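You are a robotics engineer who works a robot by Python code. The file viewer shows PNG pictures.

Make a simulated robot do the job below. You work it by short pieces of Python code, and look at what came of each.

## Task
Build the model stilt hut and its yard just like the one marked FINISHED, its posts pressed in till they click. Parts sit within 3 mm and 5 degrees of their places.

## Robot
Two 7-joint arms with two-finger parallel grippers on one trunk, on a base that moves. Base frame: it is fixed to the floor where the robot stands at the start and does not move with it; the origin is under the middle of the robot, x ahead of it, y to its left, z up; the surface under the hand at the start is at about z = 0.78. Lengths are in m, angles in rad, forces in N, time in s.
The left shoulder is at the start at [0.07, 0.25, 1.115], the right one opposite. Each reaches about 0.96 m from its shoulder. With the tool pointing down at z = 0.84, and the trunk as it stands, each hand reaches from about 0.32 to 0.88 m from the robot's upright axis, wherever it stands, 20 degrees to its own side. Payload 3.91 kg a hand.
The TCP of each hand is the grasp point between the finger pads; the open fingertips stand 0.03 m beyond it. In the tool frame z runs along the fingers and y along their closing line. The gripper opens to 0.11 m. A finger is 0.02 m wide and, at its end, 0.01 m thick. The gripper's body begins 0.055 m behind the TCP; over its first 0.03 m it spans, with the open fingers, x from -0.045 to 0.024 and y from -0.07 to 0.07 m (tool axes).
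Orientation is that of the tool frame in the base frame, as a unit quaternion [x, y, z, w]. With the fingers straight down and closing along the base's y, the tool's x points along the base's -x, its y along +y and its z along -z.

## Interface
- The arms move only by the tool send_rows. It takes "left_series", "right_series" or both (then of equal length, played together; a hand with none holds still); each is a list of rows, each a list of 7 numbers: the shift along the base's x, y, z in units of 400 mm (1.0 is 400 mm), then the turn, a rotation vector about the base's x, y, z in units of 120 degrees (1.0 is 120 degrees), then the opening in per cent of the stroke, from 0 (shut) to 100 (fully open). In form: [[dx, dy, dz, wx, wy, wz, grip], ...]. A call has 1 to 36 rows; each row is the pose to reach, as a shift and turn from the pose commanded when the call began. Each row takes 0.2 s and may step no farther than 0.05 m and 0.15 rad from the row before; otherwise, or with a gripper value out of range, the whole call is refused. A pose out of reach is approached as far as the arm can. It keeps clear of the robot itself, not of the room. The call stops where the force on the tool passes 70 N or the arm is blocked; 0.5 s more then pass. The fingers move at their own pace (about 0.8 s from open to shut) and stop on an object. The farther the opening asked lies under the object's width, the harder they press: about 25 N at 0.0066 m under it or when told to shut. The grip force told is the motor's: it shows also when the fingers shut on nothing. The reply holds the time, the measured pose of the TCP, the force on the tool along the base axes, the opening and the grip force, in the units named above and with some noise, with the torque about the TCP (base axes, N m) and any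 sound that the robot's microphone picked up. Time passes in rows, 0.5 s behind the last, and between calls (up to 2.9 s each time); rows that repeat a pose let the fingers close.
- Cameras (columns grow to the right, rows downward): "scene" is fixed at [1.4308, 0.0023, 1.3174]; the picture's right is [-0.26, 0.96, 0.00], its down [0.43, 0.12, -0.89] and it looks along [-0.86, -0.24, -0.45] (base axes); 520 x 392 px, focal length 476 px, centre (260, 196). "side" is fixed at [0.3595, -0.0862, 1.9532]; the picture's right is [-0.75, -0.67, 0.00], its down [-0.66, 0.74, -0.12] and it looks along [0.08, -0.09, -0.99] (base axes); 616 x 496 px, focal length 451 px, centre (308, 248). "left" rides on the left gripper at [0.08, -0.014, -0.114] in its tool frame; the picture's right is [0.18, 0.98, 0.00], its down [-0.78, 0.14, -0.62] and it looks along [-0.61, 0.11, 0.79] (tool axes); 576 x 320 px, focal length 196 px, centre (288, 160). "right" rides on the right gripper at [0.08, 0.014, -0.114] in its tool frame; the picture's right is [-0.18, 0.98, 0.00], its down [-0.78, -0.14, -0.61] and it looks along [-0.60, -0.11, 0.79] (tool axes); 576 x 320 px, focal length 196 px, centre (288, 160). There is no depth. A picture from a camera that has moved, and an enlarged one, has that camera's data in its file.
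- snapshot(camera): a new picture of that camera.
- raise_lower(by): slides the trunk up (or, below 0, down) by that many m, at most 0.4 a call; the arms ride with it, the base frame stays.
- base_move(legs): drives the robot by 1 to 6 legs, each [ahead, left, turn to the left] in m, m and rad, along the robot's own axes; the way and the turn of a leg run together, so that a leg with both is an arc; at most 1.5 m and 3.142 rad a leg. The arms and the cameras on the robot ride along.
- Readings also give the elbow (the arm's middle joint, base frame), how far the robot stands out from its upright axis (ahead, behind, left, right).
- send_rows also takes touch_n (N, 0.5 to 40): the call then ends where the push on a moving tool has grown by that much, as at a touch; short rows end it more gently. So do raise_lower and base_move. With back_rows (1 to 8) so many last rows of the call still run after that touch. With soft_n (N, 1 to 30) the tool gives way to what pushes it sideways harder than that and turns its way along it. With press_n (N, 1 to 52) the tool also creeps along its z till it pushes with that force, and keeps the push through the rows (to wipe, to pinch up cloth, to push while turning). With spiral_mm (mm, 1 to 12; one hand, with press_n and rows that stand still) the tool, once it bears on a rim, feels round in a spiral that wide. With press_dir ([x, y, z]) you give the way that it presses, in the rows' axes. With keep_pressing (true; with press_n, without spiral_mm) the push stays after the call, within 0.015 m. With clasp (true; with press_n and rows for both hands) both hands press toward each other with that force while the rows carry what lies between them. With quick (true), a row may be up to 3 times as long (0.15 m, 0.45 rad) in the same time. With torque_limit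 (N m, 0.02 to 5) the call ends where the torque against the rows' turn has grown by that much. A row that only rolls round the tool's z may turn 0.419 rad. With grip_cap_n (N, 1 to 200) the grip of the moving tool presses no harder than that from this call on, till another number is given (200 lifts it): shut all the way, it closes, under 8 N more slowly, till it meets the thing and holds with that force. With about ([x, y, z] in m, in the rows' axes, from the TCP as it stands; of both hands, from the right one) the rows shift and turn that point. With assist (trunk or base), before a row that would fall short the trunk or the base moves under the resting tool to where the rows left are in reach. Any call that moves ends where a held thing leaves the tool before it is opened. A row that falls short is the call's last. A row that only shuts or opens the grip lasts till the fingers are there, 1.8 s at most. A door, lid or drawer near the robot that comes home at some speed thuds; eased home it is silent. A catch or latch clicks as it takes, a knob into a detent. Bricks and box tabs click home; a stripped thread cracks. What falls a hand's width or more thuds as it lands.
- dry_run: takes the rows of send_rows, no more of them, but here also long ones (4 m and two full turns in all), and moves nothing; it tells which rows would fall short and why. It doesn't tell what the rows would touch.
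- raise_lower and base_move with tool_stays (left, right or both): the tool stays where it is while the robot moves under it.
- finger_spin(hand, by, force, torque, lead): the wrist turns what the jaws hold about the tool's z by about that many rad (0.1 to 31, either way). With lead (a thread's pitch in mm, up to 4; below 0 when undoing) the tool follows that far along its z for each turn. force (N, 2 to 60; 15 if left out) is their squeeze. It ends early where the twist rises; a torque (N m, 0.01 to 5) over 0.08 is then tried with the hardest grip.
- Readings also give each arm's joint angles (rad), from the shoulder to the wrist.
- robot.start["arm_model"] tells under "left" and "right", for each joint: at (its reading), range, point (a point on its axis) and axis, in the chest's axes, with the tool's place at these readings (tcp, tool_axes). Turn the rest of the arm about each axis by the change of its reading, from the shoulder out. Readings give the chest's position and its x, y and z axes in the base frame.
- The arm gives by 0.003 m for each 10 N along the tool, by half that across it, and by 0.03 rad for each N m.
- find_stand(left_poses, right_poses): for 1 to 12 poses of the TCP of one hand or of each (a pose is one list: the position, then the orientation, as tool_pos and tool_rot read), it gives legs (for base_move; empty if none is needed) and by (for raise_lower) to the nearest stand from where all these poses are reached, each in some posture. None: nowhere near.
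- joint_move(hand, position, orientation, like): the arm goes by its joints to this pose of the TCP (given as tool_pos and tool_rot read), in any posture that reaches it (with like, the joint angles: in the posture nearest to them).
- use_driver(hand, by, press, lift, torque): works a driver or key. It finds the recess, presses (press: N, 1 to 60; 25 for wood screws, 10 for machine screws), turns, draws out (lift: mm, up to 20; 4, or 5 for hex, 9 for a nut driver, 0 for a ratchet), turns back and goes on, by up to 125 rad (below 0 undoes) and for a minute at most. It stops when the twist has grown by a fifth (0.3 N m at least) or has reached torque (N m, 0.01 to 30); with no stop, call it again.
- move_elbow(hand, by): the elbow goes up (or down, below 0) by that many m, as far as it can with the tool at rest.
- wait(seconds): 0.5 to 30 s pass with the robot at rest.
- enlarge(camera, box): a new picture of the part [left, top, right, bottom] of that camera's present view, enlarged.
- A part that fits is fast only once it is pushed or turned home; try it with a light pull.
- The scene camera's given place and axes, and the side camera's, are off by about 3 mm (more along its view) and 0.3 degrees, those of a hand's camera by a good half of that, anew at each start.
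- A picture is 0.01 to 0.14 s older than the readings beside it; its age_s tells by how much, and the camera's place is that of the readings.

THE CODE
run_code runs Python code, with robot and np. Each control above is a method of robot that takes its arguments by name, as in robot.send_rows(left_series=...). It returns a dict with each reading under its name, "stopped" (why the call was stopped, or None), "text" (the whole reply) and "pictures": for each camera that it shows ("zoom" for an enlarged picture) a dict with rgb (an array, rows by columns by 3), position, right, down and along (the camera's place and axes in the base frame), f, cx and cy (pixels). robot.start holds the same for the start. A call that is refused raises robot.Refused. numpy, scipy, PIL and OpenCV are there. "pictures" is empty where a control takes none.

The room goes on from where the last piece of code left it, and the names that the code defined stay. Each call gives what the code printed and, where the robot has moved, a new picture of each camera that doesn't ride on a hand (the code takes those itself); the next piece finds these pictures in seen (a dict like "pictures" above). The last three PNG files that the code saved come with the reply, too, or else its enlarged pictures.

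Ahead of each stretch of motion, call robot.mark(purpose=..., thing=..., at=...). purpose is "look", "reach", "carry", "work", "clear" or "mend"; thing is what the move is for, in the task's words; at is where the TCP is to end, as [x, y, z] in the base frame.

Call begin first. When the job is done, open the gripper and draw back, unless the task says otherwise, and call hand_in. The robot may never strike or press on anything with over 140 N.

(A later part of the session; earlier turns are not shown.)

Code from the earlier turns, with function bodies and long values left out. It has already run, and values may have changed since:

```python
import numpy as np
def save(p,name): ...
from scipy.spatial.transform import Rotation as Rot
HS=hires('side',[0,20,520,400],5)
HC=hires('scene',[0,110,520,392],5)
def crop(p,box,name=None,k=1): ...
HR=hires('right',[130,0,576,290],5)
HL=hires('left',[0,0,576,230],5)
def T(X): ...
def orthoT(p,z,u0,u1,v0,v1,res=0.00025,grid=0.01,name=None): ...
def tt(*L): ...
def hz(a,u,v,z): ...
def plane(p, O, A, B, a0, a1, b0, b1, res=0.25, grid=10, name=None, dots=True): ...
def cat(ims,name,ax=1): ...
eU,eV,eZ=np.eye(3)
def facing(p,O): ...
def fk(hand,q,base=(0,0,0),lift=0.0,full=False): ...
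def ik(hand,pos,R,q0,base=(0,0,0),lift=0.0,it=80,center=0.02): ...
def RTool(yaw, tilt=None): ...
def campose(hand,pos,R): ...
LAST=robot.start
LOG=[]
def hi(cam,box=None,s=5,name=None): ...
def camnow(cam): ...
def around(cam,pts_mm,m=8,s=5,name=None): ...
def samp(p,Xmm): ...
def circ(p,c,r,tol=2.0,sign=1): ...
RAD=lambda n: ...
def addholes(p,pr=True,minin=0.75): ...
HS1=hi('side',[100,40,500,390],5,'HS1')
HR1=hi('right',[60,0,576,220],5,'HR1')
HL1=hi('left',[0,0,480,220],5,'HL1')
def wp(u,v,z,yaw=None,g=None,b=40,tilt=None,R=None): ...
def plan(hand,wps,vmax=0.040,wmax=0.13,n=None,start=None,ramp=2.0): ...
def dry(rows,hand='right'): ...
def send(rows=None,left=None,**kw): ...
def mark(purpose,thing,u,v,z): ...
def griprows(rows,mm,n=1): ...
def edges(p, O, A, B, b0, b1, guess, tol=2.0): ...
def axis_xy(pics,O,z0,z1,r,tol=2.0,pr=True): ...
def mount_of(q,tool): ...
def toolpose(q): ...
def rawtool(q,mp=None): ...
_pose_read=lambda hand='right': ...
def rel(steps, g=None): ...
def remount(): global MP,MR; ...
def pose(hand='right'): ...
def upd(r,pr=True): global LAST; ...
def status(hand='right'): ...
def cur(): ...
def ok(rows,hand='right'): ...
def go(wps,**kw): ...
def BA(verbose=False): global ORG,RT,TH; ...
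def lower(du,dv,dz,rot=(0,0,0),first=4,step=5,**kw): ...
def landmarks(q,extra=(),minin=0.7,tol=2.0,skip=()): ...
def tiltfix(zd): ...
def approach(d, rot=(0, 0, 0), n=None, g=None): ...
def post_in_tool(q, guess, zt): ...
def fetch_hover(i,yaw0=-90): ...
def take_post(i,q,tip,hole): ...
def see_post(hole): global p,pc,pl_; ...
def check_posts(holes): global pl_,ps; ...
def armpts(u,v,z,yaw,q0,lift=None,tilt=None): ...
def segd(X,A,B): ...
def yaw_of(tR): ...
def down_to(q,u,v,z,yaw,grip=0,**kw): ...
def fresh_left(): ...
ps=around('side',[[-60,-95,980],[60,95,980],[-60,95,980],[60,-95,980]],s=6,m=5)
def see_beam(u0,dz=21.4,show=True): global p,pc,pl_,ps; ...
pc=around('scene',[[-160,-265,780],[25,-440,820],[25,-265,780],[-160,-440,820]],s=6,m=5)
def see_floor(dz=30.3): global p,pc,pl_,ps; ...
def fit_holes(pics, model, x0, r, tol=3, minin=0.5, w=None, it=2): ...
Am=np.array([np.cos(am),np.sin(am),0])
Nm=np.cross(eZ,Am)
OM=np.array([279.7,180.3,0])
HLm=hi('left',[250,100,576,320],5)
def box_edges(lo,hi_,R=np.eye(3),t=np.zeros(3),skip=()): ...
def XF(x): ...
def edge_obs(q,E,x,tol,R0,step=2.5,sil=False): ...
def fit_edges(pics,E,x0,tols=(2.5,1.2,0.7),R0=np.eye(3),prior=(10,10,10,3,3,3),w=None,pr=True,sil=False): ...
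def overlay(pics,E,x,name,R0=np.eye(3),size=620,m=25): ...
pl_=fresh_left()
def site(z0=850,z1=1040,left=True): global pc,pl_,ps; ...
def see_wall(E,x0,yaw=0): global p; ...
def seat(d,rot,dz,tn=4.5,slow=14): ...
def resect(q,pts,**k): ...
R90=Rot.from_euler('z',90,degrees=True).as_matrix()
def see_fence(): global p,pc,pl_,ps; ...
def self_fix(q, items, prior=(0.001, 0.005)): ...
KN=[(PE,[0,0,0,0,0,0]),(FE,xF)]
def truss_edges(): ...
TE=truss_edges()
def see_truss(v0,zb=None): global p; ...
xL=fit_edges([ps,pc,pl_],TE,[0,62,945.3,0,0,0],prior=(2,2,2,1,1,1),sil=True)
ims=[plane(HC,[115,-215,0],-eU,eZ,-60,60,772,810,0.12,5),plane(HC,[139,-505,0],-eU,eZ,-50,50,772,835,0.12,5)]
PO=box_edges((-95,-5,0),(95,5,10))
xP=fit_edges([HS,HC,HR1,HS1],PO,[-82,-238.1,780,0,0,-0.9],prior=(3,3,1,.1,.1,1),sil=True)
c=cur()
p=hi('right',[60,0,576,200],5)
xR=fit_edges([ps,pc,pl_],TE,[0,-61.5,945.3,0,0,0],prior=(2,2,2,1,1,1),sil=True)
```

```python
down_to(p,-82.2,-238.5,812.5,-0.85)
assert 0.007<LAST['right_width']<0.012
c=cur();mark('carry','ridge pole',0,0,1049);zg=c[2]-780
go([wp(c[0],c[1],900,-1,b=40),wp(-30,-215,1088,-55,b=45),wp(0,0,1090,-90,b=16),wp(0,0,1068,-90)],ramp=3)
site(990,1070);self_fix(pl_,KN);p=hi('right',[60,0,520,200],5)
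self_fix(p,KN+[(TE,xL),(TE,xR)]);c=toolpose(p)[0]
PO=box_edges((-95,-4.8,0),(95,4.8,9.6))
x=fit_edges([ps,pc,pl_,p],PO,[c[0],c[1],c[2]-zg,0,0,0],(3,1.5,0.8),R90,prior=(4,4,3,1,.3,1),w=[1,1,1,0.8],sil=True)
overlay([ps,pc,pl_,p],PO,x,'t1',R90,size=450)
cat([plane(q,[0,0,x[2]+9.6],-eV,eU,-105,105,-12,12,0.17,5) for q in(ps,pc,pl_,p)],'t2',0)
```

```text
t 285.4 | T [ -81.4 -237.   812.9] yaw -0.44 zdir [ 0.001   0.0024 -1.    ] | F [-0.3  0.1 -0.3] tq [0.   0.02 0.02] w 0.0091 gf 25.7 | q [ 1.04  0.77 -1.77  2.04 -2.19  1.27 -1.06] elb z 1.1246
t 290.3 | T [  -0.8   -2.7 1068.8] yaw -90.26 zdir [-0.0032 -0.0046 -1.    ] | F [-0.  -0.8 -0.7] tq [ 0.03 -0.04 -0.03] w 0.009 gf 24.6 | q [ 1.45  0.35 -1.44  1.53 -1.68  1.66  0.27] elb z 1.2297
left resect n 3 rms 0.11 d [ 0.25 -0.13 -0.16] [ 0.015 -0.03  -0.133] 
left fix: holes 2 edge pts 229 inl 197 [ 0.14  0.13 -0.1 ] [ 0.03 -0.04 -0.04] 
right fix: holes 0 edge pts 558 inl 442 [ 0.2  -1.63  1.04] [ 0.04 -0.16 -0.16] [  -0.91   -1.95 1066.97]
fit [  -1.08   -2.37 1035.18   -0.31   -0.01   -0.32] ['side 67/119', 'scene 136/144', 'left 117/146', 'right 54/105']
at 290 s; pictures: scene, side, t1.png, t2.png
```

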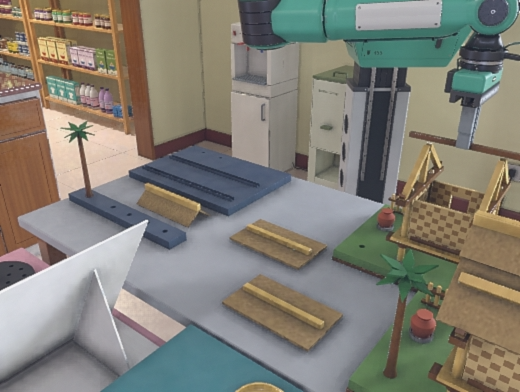

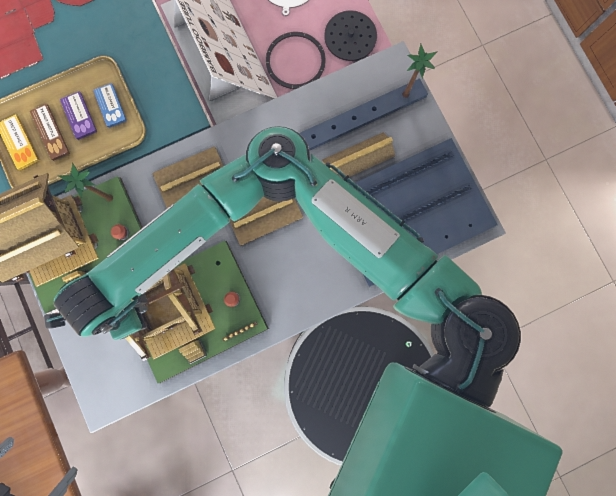

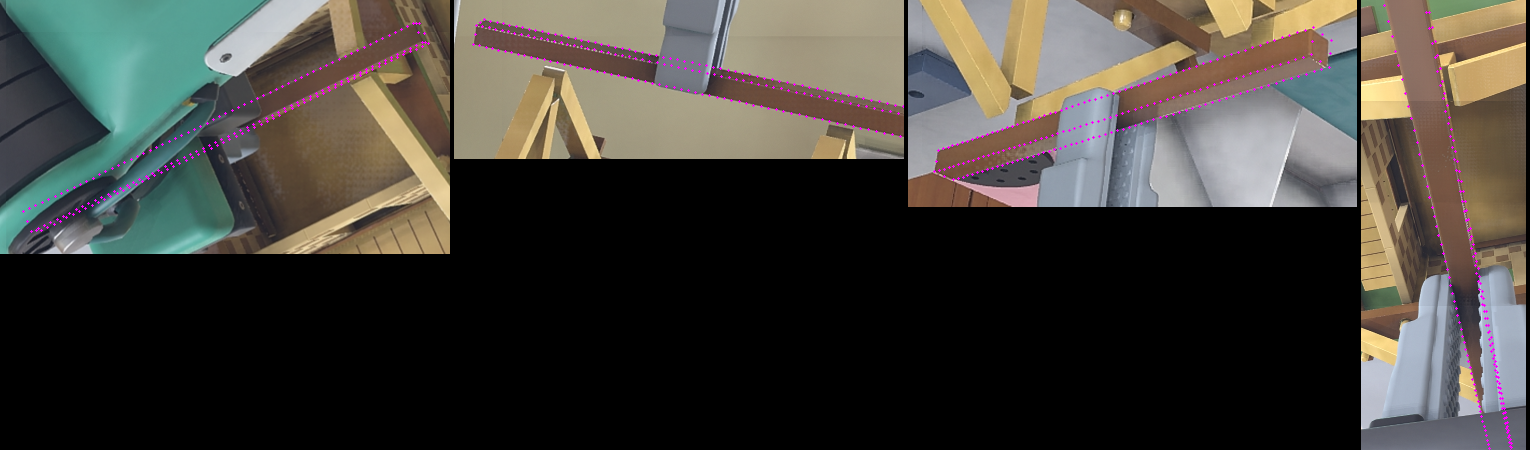

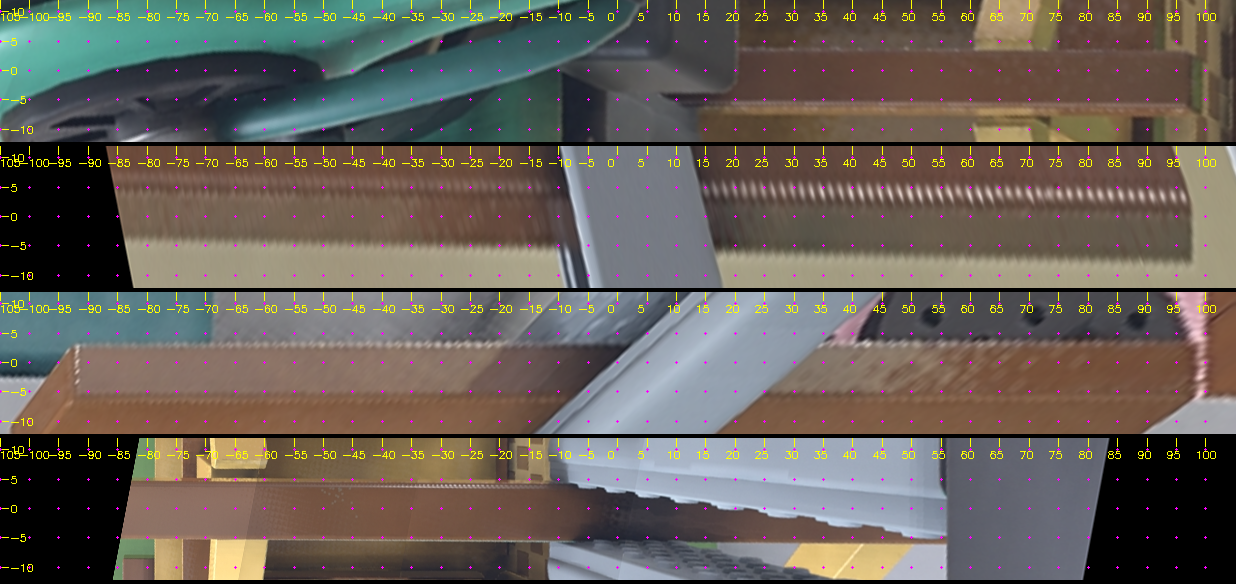

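```python
lower(1.2,2.2,-21,(0.25,0,0.3),first=2,step=3.5,touch_n=4)
site(990,1070);self_fix(pl_,KN);p=hi('right',[60,0,520,200],5)
self_fix(p,KN+[(TE,xL),(TE,xR)]);c=toolpose(p)[0]
x=fit_edges([ps,pc,pl_,p],PO,[c[0],c[1],c[2]-32,0,0,0],(3,1.5,0.8),R90,prior=(4,4,3,1,.3,1),w=[1,1,1,0.8],sil=True)
cat([plane(q,[0,0,x[2]+9.6],-eV,eU,-105,105,-12,12,0.17,5) for q in(ps,pc,pl_,p)],'t2',0)
```

```text
t 292.2 | T [  -0.     0.6 1046.8] yaw -89.69 zdir [ 0.0012  0.0025 -1.    ] | F [-0.3 -0.   3.2] tq [ 0.03  0.01 -0.01] w 0.009 gf 25.1 | q [ 1.43  0.35 -1.46  1.52 -1.71  1.63  0.26] elb z 1.2196
left resect n 2 rms 0.05 d [-0.01 -0.03 -0.14] [ 0.036 -0.003 -0.125] 
left fix: holes 2 edge pts 228 inl 202 [ 0.32  0.15 -0.09] [ 0.04 -0.07 -0.03] 
right fix: holes 0 edge pts 505 inl 401 [-0.21  0.46 -1.  ] [-0.01 -0.03  0.04] [  -0.28    0.83 1047.9 ]
fit [   0.12    0.32 1015.96   -0.03   -1.11    0.34] ['side 66/111', 'scene 115/130', 'left 72/127', 'right 51/97']
at 292 s; pictures: scene, side, t2.png
```

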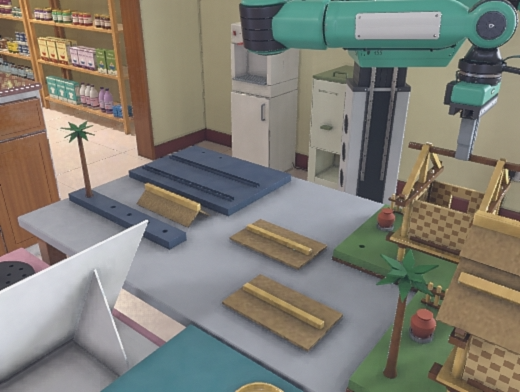

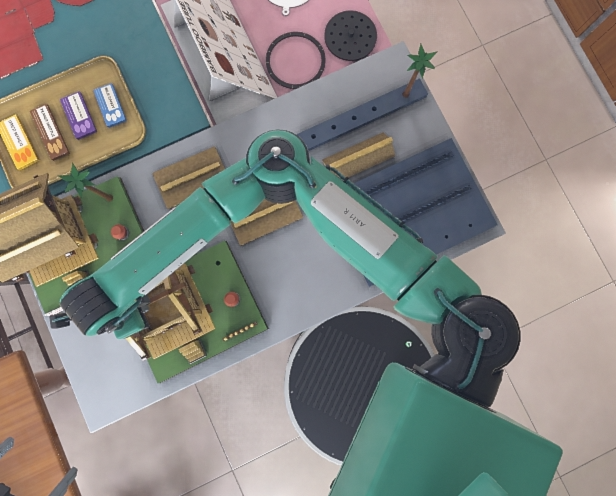

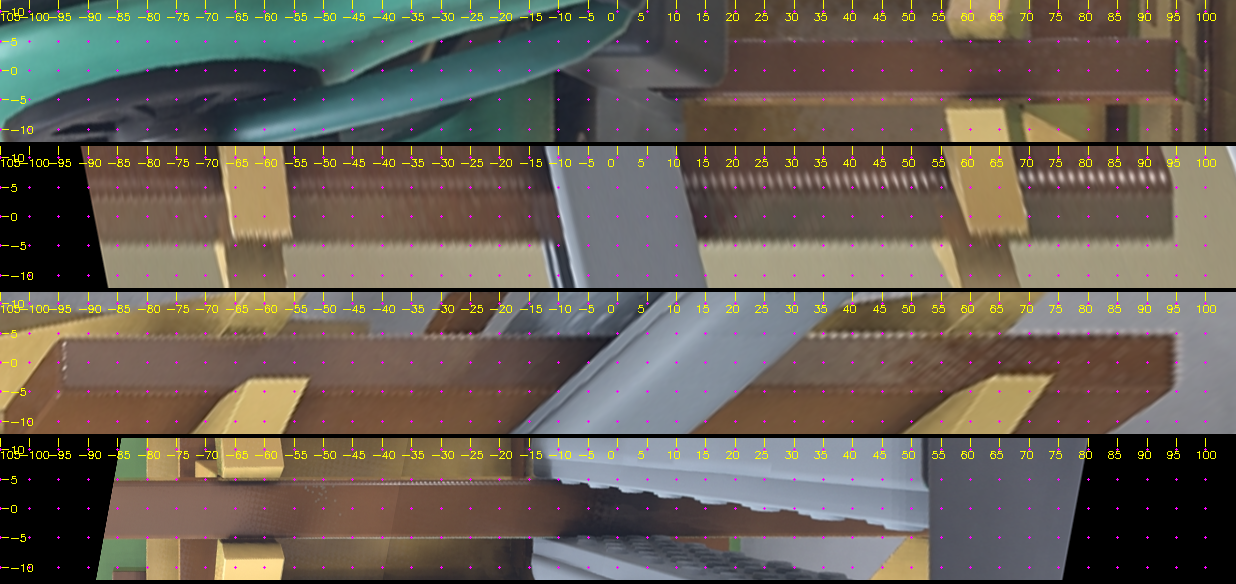

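```python
xPole=x.copy()
def panel_edges(w=53,t=5,bw=6,bh=11,bl=82):
    return box_edges((-w,-90,0),(w,90,t))+box_edges((-bw,-bl+2,t),(bw,bl-2,t+bh),skip=[(1,0),(1,1),(2,0)])
RE=panel_edges()
HS3=around('side',[[u,v,790] for u in(50,350) for v in(-400,-80)],s=6,m=3);HC3=around('scene',[[u,v,z] for u in(50,350) for v in(-400,-80) for z in(780,810)],s=6,m=3)
SL=box_edges((-53,-90,0),(53,90,5))
xA=fit_edges([HS3,HC3,HL,HR1],SL,[113.5,-305.5,786,0,0,-1.9],prior=(3,3,3,1,1,1),sil=True)
xB=fit_edges([HS3,HC3,HL1,HR1],SL,[285,-175,786,0,0,-2],prior=(3,3,3,1,1,1),sil=True)
R,t=XF(xA);R2,t2=XF(xB)
ims=[plane(HC3,t+R@np.array([0,90,0]),-R[:,0],eZ,-60,60,-10,12,0.1,5),plane(HC3,t+R@np.array([0,82,0]),-R[:,0],eZ,-20,20,0,25,0.1,5),plane(HC3,t2+R2@np.array([53,0,0]),R2[:,1],eZ,-100,100,-12,12,0.17,5),plane(HS3,t+np.array([0,0,16]),-R[:,1],R[:,0],-100,100,-12,12,0.17,5),plane(HS3,t+np.array([0,0,5]),-R[:,1],R[:,0],-100,100,-60,60,0.25,10)]
cat(ims,'t1',0)
for s,pics in((1,[HS,HC,HR]),(-1,[HS,HLm])):
    Rm=Rot.from_euler('z',-0.95,degrees=True).as_matrix();Rs=Rm@Rot.from_euler('y',40*s,degrees=True).as_matrix()
    xm=fit_edges(pics,RE,[*(np.array([280.5,180.3,0])+Rm@np.array([s*49.4,0,994.1])),0,0,0],R0=Rs,prior=(3,3,3,.5,.5,.5),sil=True)
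    print('   in model frame',Rm.T@(xm[:3]-np.array([280.5,180.3,0])))
    if s==1: overlay(pics,RE,xm,'t2',Rs,size=450)
```

```text
fit [ 112.78 -305.05  785.69    0.14    0.09   -1.88] ['side 110/136', 'scene 165/229', 'left 174/191', 'right 173/208']
fit [ 284.76 -175.65  785.77    0.14    0.07   -2.05] ['side 139/158', 'scene 189/230', 'left 178/188', 'right 219/228']
fit [330.94 179.78 994.39  -0.23   0.     0.04] ['side 153/159', 'scene 53/83', 'right 56/113']
   in model frame [ 50.4397   0.3141 994.3935]
fit [231.93 181.85 993.43  -0.31   0.93  -0.19] ['side 161/170', 'left 124/163']
   in model frame [-48.5939   0.7447 993.4347]
at 292 s; pictures: t1.png, t2.png
```

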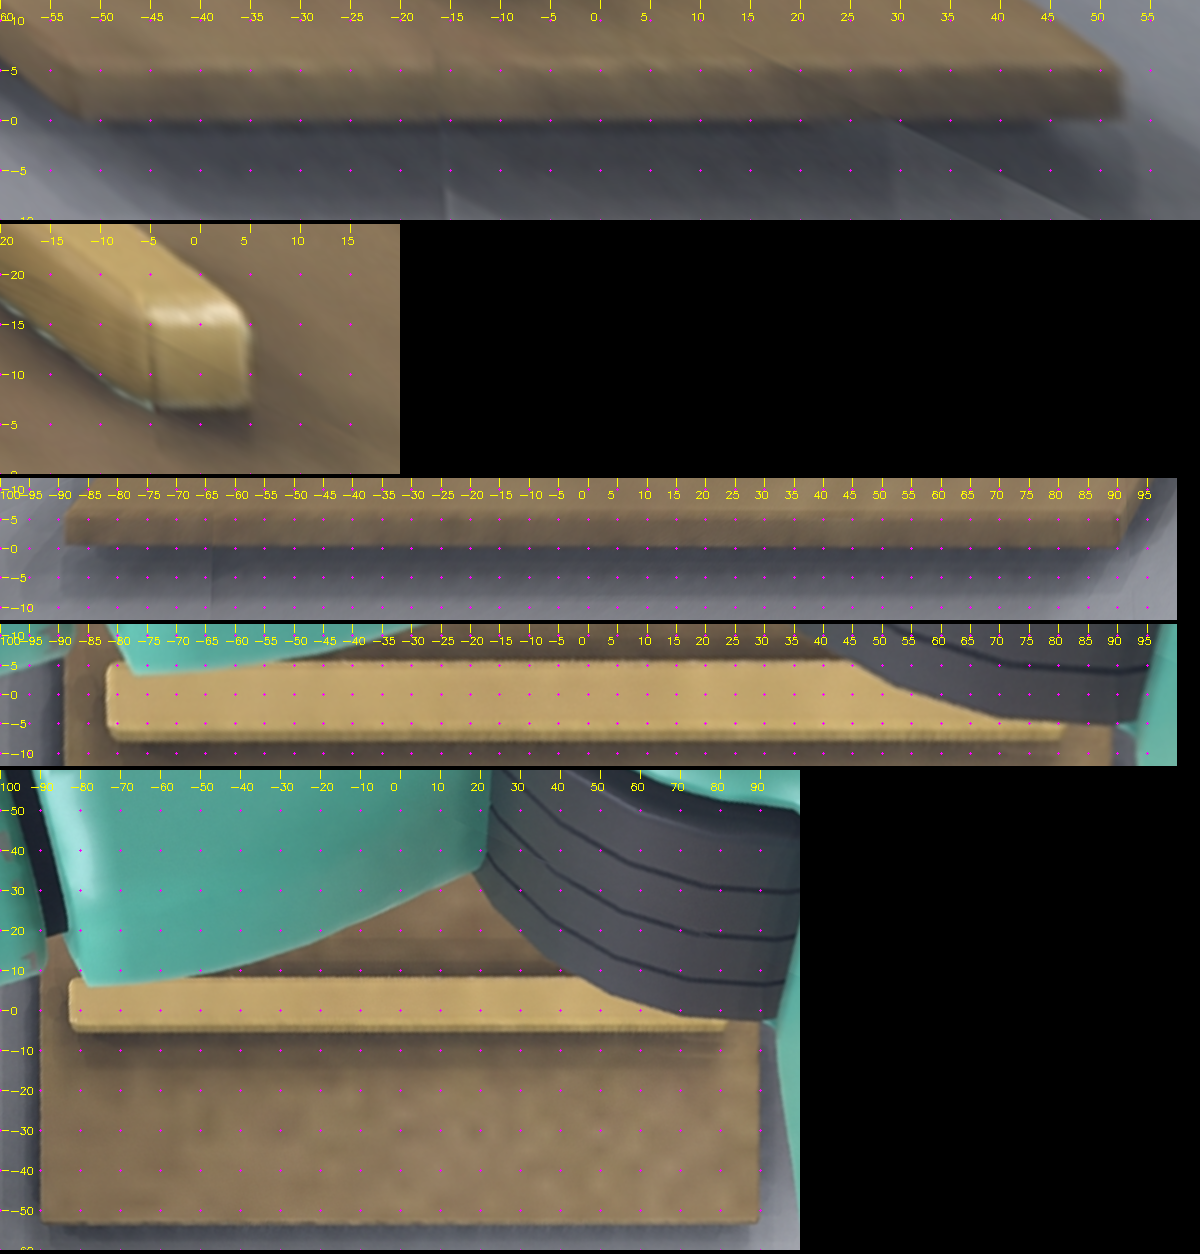

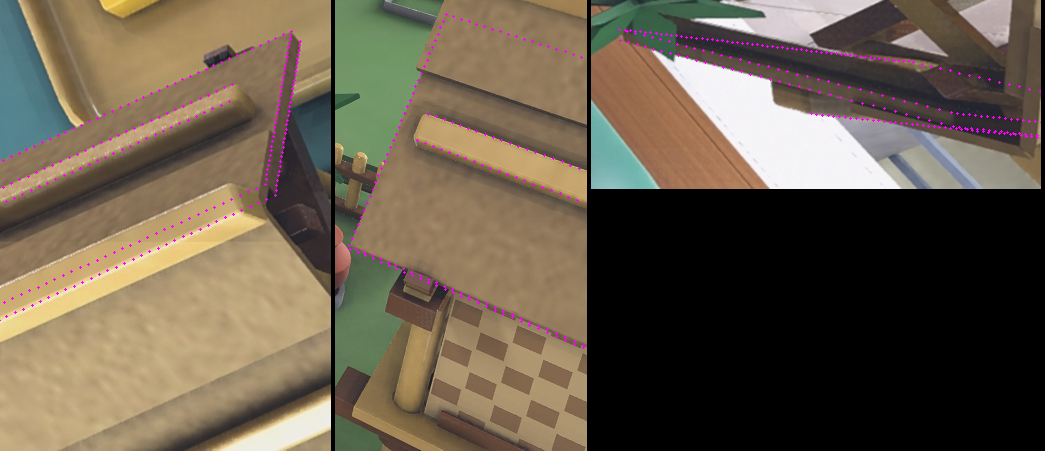

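```python
RE=panel_edges(bh=11.5)
c=cur();mark('clear','ridge pole',c[0],c[1],1085)
send(rel([(0,0,0)],32))
mark('reach','roof panel',*xA[:2],822)
go([wp(c[0],c[1],1098,-90,b=20),wp(55,-190,1085,-91,b=80),wp(*xA[:2],960,-91.9,b=50),wp(*xA[:2],860,-91.9)])
p=hi('right',[60,0,576,200],5)
x=fit_edges([p],RE,xA,prior=(2,2,.3,.1,.1,.5),sil=True);overlay([p],RE,x,'t1',size=800)
site(990,1070);self_fix(pl_,KN)
xPole=fit_edges([ps,pc,pl_],PO,xPole,(2,1,0.7),R90,prior=(2,2,2,1,.3,1),sil=True)
plane(ps,[0,0,1025.6],-eV,eU,-105,105,-15,15,0.17,5,'t2')
```

```text
t 292.7 | T [   0.4    1.4 1046.3] yaw -89.73 zdir [ 0.0017 -0.0005 -1.    ] | F [-0.7  0.1 -0.4] tq [0.01 0.03 0.  ] w 0.0319 gf 0.0 | q [ 1.43  0.35 -1.46  1.52 -1.71  1.62  0.26] elb z 1.2196
t 296.8 | T [ 112.7 -304.1  860.1] yaw -92.21 zdir [-0.0042  0.0054 -1.    ] | F [-0.2  0.3 -0.5] tq [-0.02 -0.04  0.  ] w 0.0319 gf 0.0 | q [ 1.08  1.05 -1.53  1.82 -1.91  1.26 -0.05] elb z 1.1686
fit [ 113.57 -304.5   785.46    0.01    0.19   -1.85] ['right 221/231']
left no landmarks
left fix: holes 0 edge pts 226 inl 192 [ 0.84 -0.19 -1.43] [0.05 0.04 0.07] 
fit [   0.28   -0.25 1015.95   -0.      0.08    0.17] ['side 123/156', 'scene 133/146', 'left 97/148']
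at 297 s; pictures: scene, side, t1.png, t2.png
```

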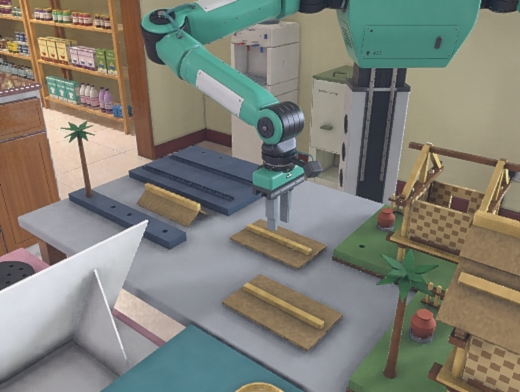

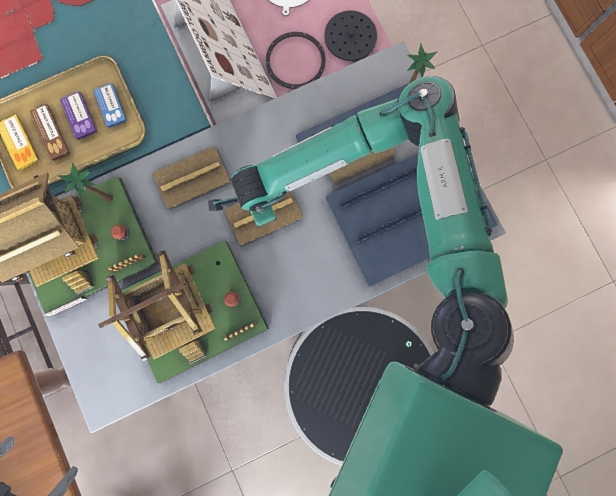

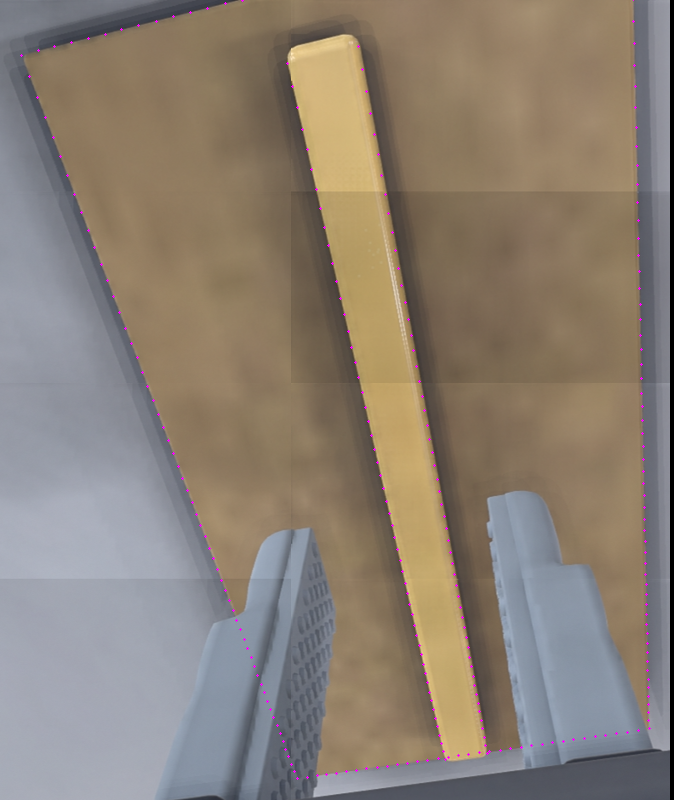

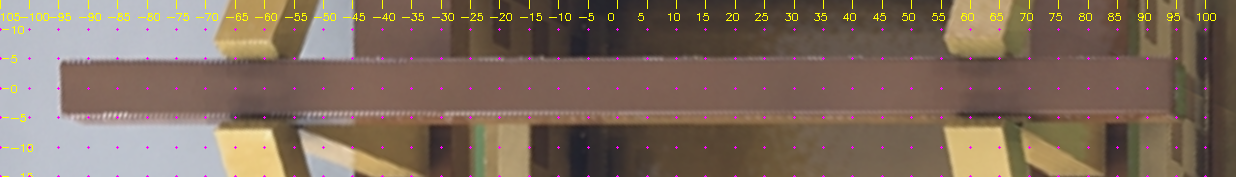

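```python
down_to(p,x[0],x[1],823,-90+x[5])
assert 0.009<LAST['right_width']<0.014
c=cur();zg=c[2]-785.6
s40,c40=np.sin(np.radians(40)),np.cos(np.radians(40))
def roofpos(s,off,up=0,v=0):   # s=-1 front, +1 back; TCP for a panel 'off' mm above its seat, 'up' mm up the slope
    n=np.array([s*s40,0,c40]);d=np.array([-s*c40,0,s40]);return np.array([s*49.5,v,993.9])+n*(zg+off)+d*up
mark('carry','roof panel',*roofpos(-1,0))
TF=[0,-40,0]
go([wp(c[0],c[1],930,-91.8,b=60),wp(*roofpos(-1,52,2,-215),-90,tilt=TF,b=35),wp(*roofpos(-1,48,2),-90,tilt=TF,b=18),wp(*roofpos(-1,22,2),-90,tilt=TF)],ramp=3)
def see_roof(s,guess=None):
    global p,Rs
    site(940,1080);self_fix(pl_,KN);p=hi('right',[0,0,576,200],5)
    tp,tR=toolpose(p);Rs=Rot.from_euler('y',40*s,degrees=True).as_matrix()
    x=fit_edges([ps,pc,pl_],RE,[*(tp+tR[:,2]*zg),0,0,0] if guess is None else guess,(3.5,1.5,0.8),Rs,prior=(4,4,4,1,1,1),sil=True)
    e=x[:3]-np.array([s*49.5,0,993.9]);print('off normal %.2f, up slope %.2f, v %.2f'%(e@np.array([s*s40,0,c40]),e@np.array([-s*c40,0,s40]),e[1]),'rot',x[3:].round(2))
    overlay([ps,pc,pl_],RE,x,'t1',Rs,size=480);return x
x=see_roof(-1);save(pc,'t2.png')
```

```text
t 298.4 | T [ 112.8 -304.5  822.3] yaw -91.70 zdir [-0.0018 -0.0016 -1.    ] | F [ 0.3 -1.1  0.1] tq [0.02 0.03 0.01] w 0.0111 gf 25.0 | q [ 1.04  1.01 -1.57  1.75 -1.95  1.19 -0.06] elb z 1.1592
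t 300.1 | T [  77.8 -291.5  952.8] yaw -91.83 zdir [ 0.1207  0.0044 -0.9927] | F [-0.   0.5 -0.5] tq [-0.01  0.02 -0.01] w 0.0002 gf 19.4 | q [ 1.22  1.08 -1.51  2.07 -1.96  1.44  0.14] elb z 1.2022
   >> heard: thud / stopped in row 7 (right hand): the held thing left the tool; the commanded pose is now the measured one
left resect n 1 rms 0.00 d [-0.01 -0.02 -0.  ] [ 0.015 -0.005 -0.003] 
left fix: holes 1 edge pts 233 inl 190 [ 0.31  0.31 -0.29] [ 0.03 -0.05 -0.04] 
fit [  88.21 -303.48  910.38   -1.18   -0.56    0.57] ['left 57/76']
off normal -152.50, up slope 51.81, v -303.48 rot [-1.18 -0.56  0.57]
at 300 s; pictures: scene, side, t1.png, t2.png
```

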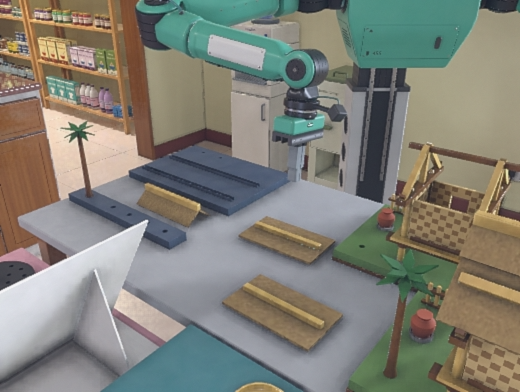

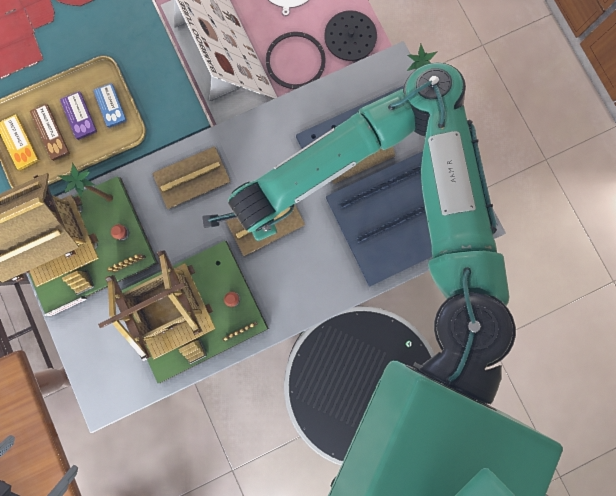

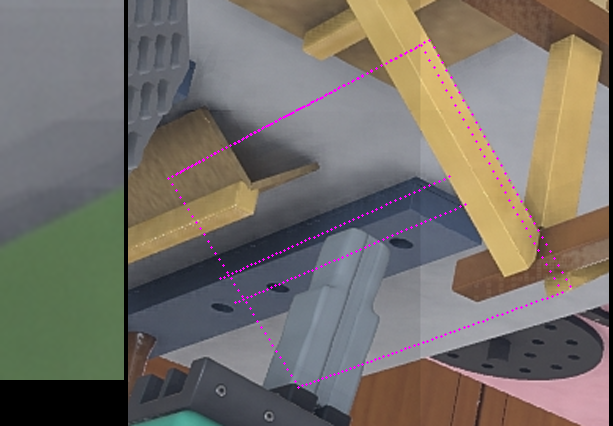

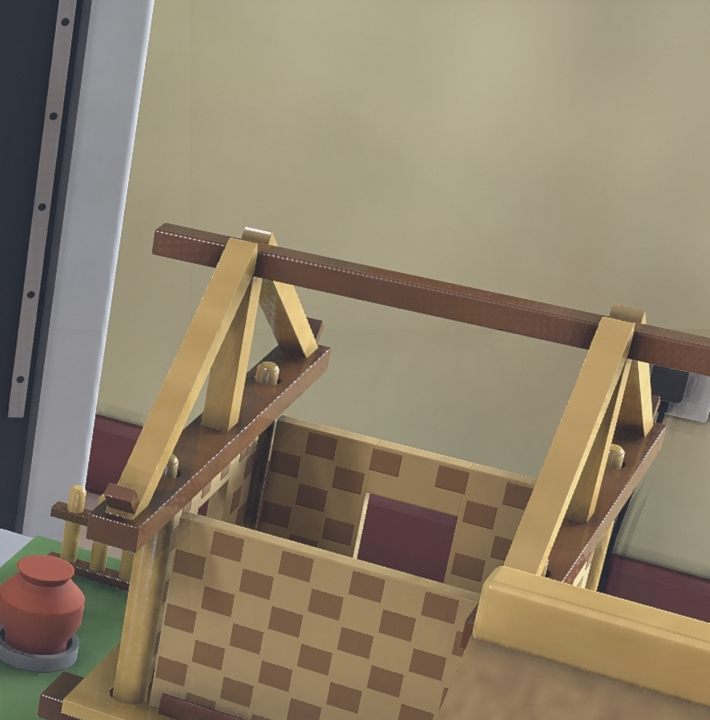

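```python
for L in LOG[-2:]: print(L['text'][:900]);print()
B=[[u,v,z] for u in(0,180) for v in(-410,-180) for z in(780,810)]
ps2=around('side',B,s=6,m=3);pc2=around('scene',B,s=6,m=3);p=hi('right',[60,0,576,200],5)
plane(ps2,[0,0,790.7],-eV,eU,180,420,0,180,0.3,10,'t1');save(pc2,'t2.png');save(crop(p,[0,0,2580,1000],None,0.5),'t3.png')
```

```text
t: 298.4
left_tool_pos: [0.5151, 0.4184, 1.1723]
left_tool_rot: [0.568, 0.781, -0.151, 0.21]
left_contact_force: [0.4, 0.3, -0.2]
left_torque: [0.03, 0.01, 0.01]
left_width: 0.1099
left_grip_force: 0.1
left_joint angles: [1.276, 0.913, -0.979, 1.674, 1.805, -1.571, -0.787]
left_elbow: [0.1506, 0.6243, 1.2087]
right_tool_pos: [0.5934, -0.1851, 0.8236]
right_tool_rot: [0.837, 0.547, -0.001, 0.0]
right_contact_force: [-0.1, -1.1, 0.1]
right_torque: [0.03, 0.02, 0.01]
right_width: 0.0111
right_grip_force: 25.0
right_joint angles: [1.042, 1.014, -1.566, 1.754, -1.946, 1.194, -0.063]
right_elbow: [0.4169, -0.4801, 1.1592]
right joints allow a turn about the tool's z of: [3.142, -2.967]
trunk travel left (down, up): [-0.708, 0.232]
robot x, y, heading: [0.0022, -0.0007, 0.281]
stands out: [0.68, 0.29, 0.641, 0.652]
chest position: [0.0041, 0.0015, 1.2739]
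chest axes: [[0.9602, 0.2791, -0.0037],

t: 300.1
left_tool_pos: [0.5155, 0.4178, 1.1714]
left_tool_rot: [0.568, 0.781, -0.151, 0.21]
left_contact_force: [-0.1, -0.6, -0.6]
left_torque: [0.0, 0.02, 0.04]
left_width: 0.1099
left_grip_force: 0.0
left_joint angles: [1.278, 0.911, -0.979, 1.672, 1.806, -1.573, -0.787]
left_elbow: [0.1526, 0.622, 1.2064]
right_tool_pos: [0.5669, -0.16, 0.9527]
right_tool_rot: [0.836, 0.546, 0.035, 0.047]
right_contact_force: [0.2, 0.5, -0.5]
right_torque: [0.0, 0.02, -0.01]
right_width: 0.0002
right_grip_force: 19.4
right_joint angles: [1.218, 1.084, -1.51, 2.07, -1.962, 1.436, 0.145]
right_elbow: [0.4191, -0.4957, 1.2022]
right joints allow a turn about the tool's z of: [2.967, -3.142]
trunk travel left (down, up): [-0.706, 0.234]
robot x, y, heading: [0.0023, -0.0007, 0.281]
stands out: [0.681, 0.29, 0.639, 0.669]
chest position: [0.0062, -0.0015, 1.2701]
chest axes: [[0.9602, 0.2791, -0.004], [-0
at 300 s; pictures: t1.png, t2.png, t3.png
```

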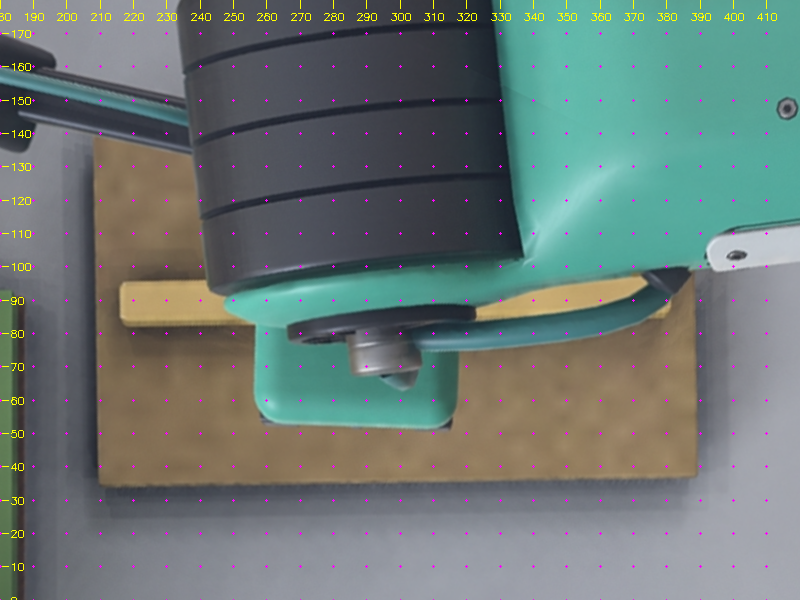

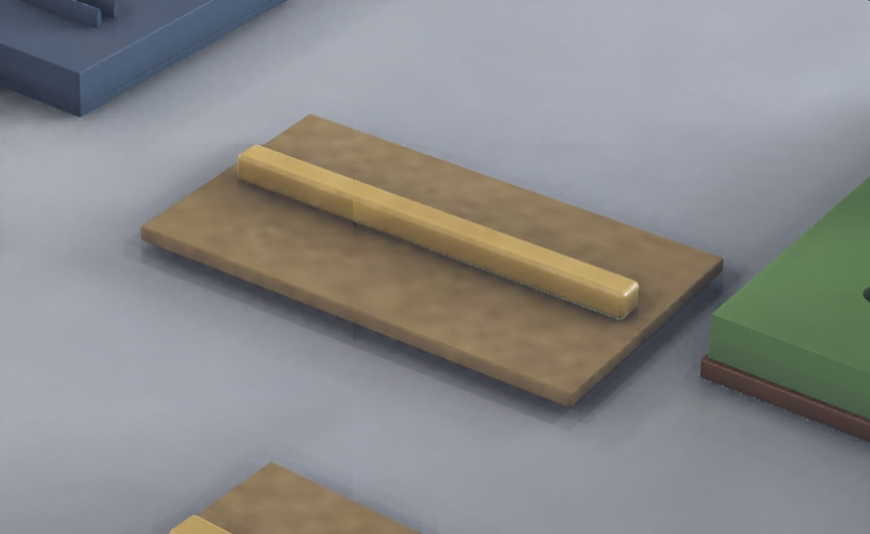

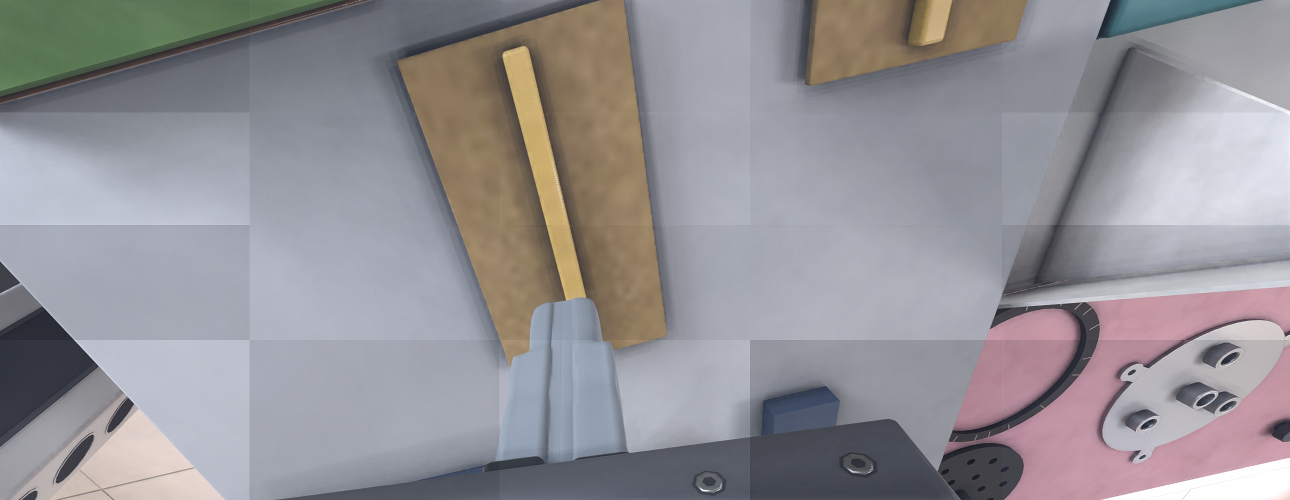

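```python
xA2=fit_edges([ps2,pc2,p],RE,[88.7,-298.8,785.7,0,0,0.8],prior=(3,3,1,.5,.5,1),sil=True)
mark('mend','roof panel',*xA2[:2],821)
go([wp(xA2[0],xA2[1],880,-90+xA2[5],30,b=25),wp(xA2[0],xA2[1],842,-90+xA2[5])],vmax=0.03)
p=hi('right',[60,0,576,200],5)
x=fit_edges([p],RE,xA2,prior=(2,2,1,.1,.1,.5),sil=True)
def touch_down(q,x,ztouch,yaw):
    tp,tR=toolpose(q);du,dv=x[0]-tp[0],x[1]-tp[1];rot=(*(0.6*tiltfix(tR[:,2])),(yaw-yaw_of(tR)+180)%360-180);dz=ztouch-tp[2]
    zs=list(np.arange(-4,dz+5,-6))+[dz+3,dz+1,dz-0.5,dz-2,dz-3.5]
    return send(rel([(du*f,dv*f,z,*(np.array(rot)*f)) for z,f in zip(zs,[0.6]+[1]*30)]),touch_n=2.5)
touch_down(p,x,x[2]+35,-90+x[5])
send(rel([(0,0,0)],0))
def in_hand(E,R0=np.eye(3),x0=None,name=None):
    # pose of the held part in the tool's own frame, from the hand camera alone (a frame with z up the fingers)
    q=hi('right',[60,0,576,200],5);tp,tR=toolpose(q);Rb=tR@np.array([[0,1,0],[1,0,0],[0,0,-1.]])
    x=fit_edges([q],E,[*(tp+Rb@x0),0,0,0],(2.5,1.2,0.7),Rb,prior=(2,2,3,1,1,1),sil=True,pr=False)
    o=np.r_[Rb.T@(x[:3]-tp),Rb.T@x[3:]];print('in hand',o.round(2))
    if name: overlay([q],E,x,name,Rb,size=700)
    return o,q
h0,q0=in_hand(RE,x0=np.array([0,0,-35.]),name='t1')
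```

```text
fit [  89.61 -298.73  785.77    0.21    0.29    0.84] ['side 123/188', 'scene 201/286', 'right 178/244']
t 301.7 | T [  89.2 -298.   843. ] yaw -88.98 zdir [ 0.0001 -0.006  -1.    ] | F [-0.1 -0.7 -0.2] tq [-0.04 -0.01 -0.01] w 0.03 gf 0.1 | q [ 1.07  1.02 -1.58  1.84 -1.96  1.24 -0.03] elb z 1.1646
fit [  89.36 -298.3   785.61    0.11    0.31    0.9 ] ['right 191/195']
t 303.7 | T [  88.6 -299.   821. ] yaw -88.98 zdir [-0.0022  0.0012 -1.    ] | F [-0.   0.5 -0.1] tq [ 0.03 -0.03 -0.03] w 0.03 gf 0.2 | q [ 1.04  1.01 -1.58  1.81 -1.98  1.2  -0.04] elb z 1.1565
   >> stopped in row 7 (right hand): the force on the tool changed by as much as was asked; the commanded pose now lies on the row's line, as far along as the tool got
t 304.3 | T [  88.5 -298.2  820.8] yaw -89.06 zdir [-0.0008  0.     -1.    ] | F [-0.4  0.4 -0.6] tq [-0.04  0.04 -0.01] w 0.0112 gf 25.4 | q [ 1.04  1.   -1.58  1.81 -1.98  1.2  -0.04] elb z 1.1556
in hand [  0.29  -0.37 -35.96  -0.06   0.33  -0.11]
at 304 s; pictures: scene, side, t1.png
```

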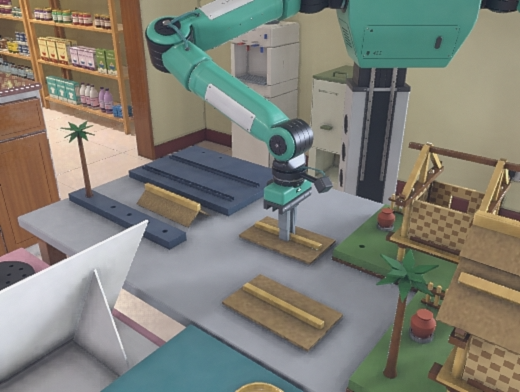

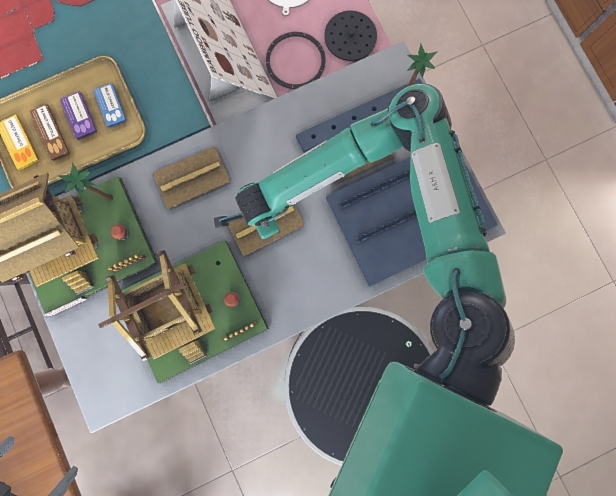

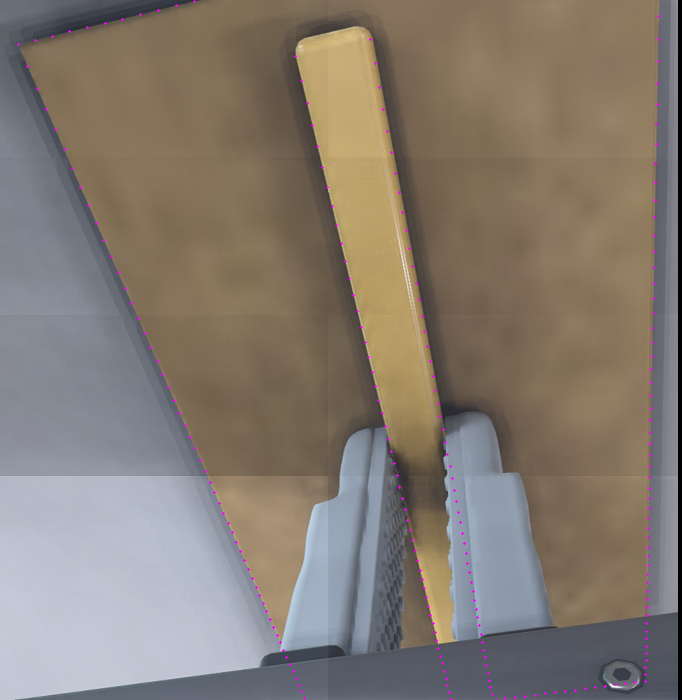

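```python
send(rel([(0,0,2),(0,0,6),(0,0,11),(0,0,15),(0,0,15),(0,0,15),(0,0,15),(0,0,15)]))
h1,q1=in_hand(RE,x0=h0[:3])
print(LAST['right_contact_force'],LAST['right_torque'])
```

```text
t 306.0 | T [  89.4 -298.1  835.5] yaw -88.93 zdir [-0.0002 -0.0005 -1.    ] | F [ 0.1 -0.1 -0.4] tq [ 0.01 -0.01  0.  ] w 0.0112 gf 24.8 | q [ 1.06  1.02 -1.57  1.84 -1.96  1.22 -0.04] elb z 1.157
in hand [  0.3   -0.36 -36.02   0.01   0.3   -0.1 ]
[0.1, -0.1, -0.4] [0.01, -0.01, 0.0]
at 306 s; pictures: scene, side, 2312_zoom.png, 2313_zoom.png, 2314_zoom.png
```

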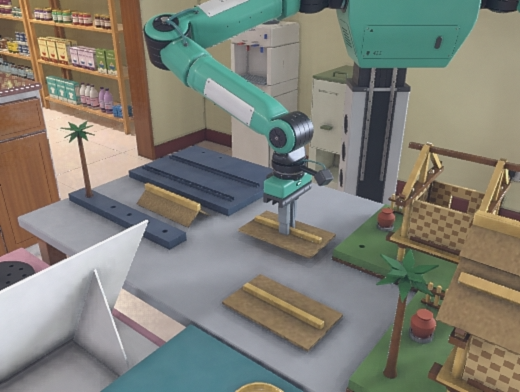

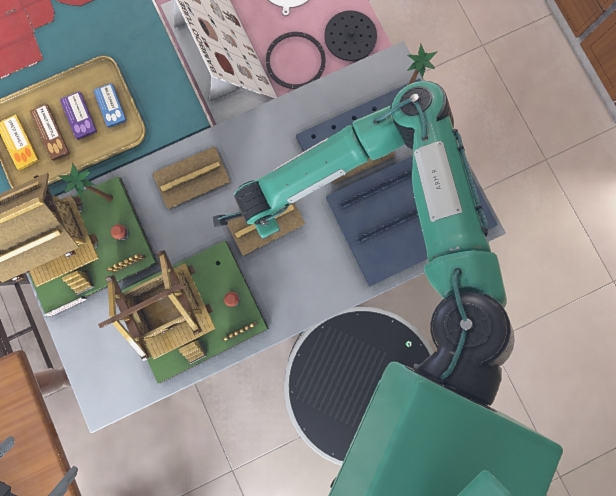

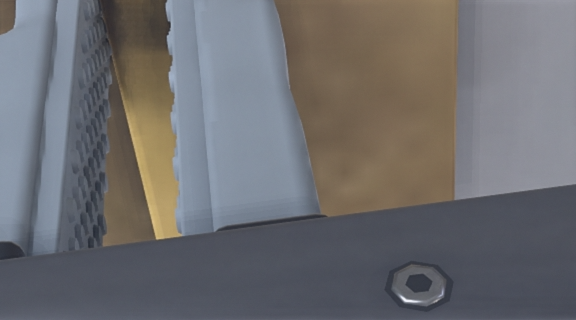

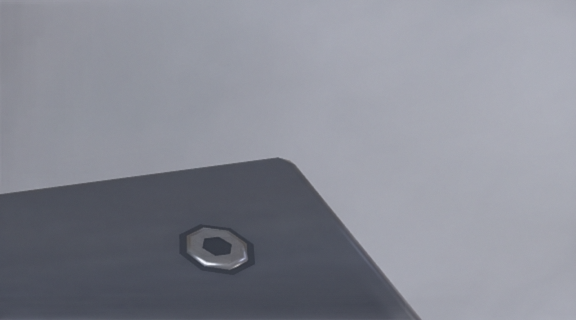

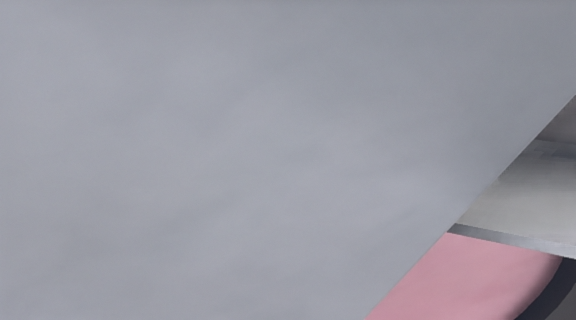

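```python
zg=35.7
mark('carry','roof panel',*roofpos(-1,0))
go([wp(30,-300,882,-90,tilt=TF)],vmax=0.02,wmax=0.08)
h2,q2=in_hand(RE,x0=h0[:3])
c=cur();pc2=around('scene',[[c[0]+du,c[1]+dv,c[2]+dz] for du in(-20,70) for dv in(-95,95) for dz in(-70,20)],s=6,m=3);save(pc2,'t2.png')
tp,tR=toolpose(q2);Rb=tR@np.array([[0,1,0],[1,0,0],[0,0,-1.]]);O=tp+Rb@np.array([0.3,-0.4,-35.7])
cat([plane(pc2,O-Rb[:,2]*k,Rb[:,1],Rb[:,0],-100,100,-65,65,0.25,10) for k in(0,6)],'t1',0)
```

```text
t 308.7 | T [  29.4 -300.7  882.8] yaw -89.80 zdir [ 0.6432  0.0014 -0.7657] | F [-0.8 -0.7 -1.8] tq [ 0.04  0.04 -0.01] w 0.0112 gf 24.8 | q [ 0.99  0.94 -1.71  2.23 -2.84  1.68  0.53] elb z 1.1315
in hand [  0.32  -0.4  -36.12  -0.06   0.39  -0.06]
at 309 s; pictures: scene, side, t2.png, t1.png
```

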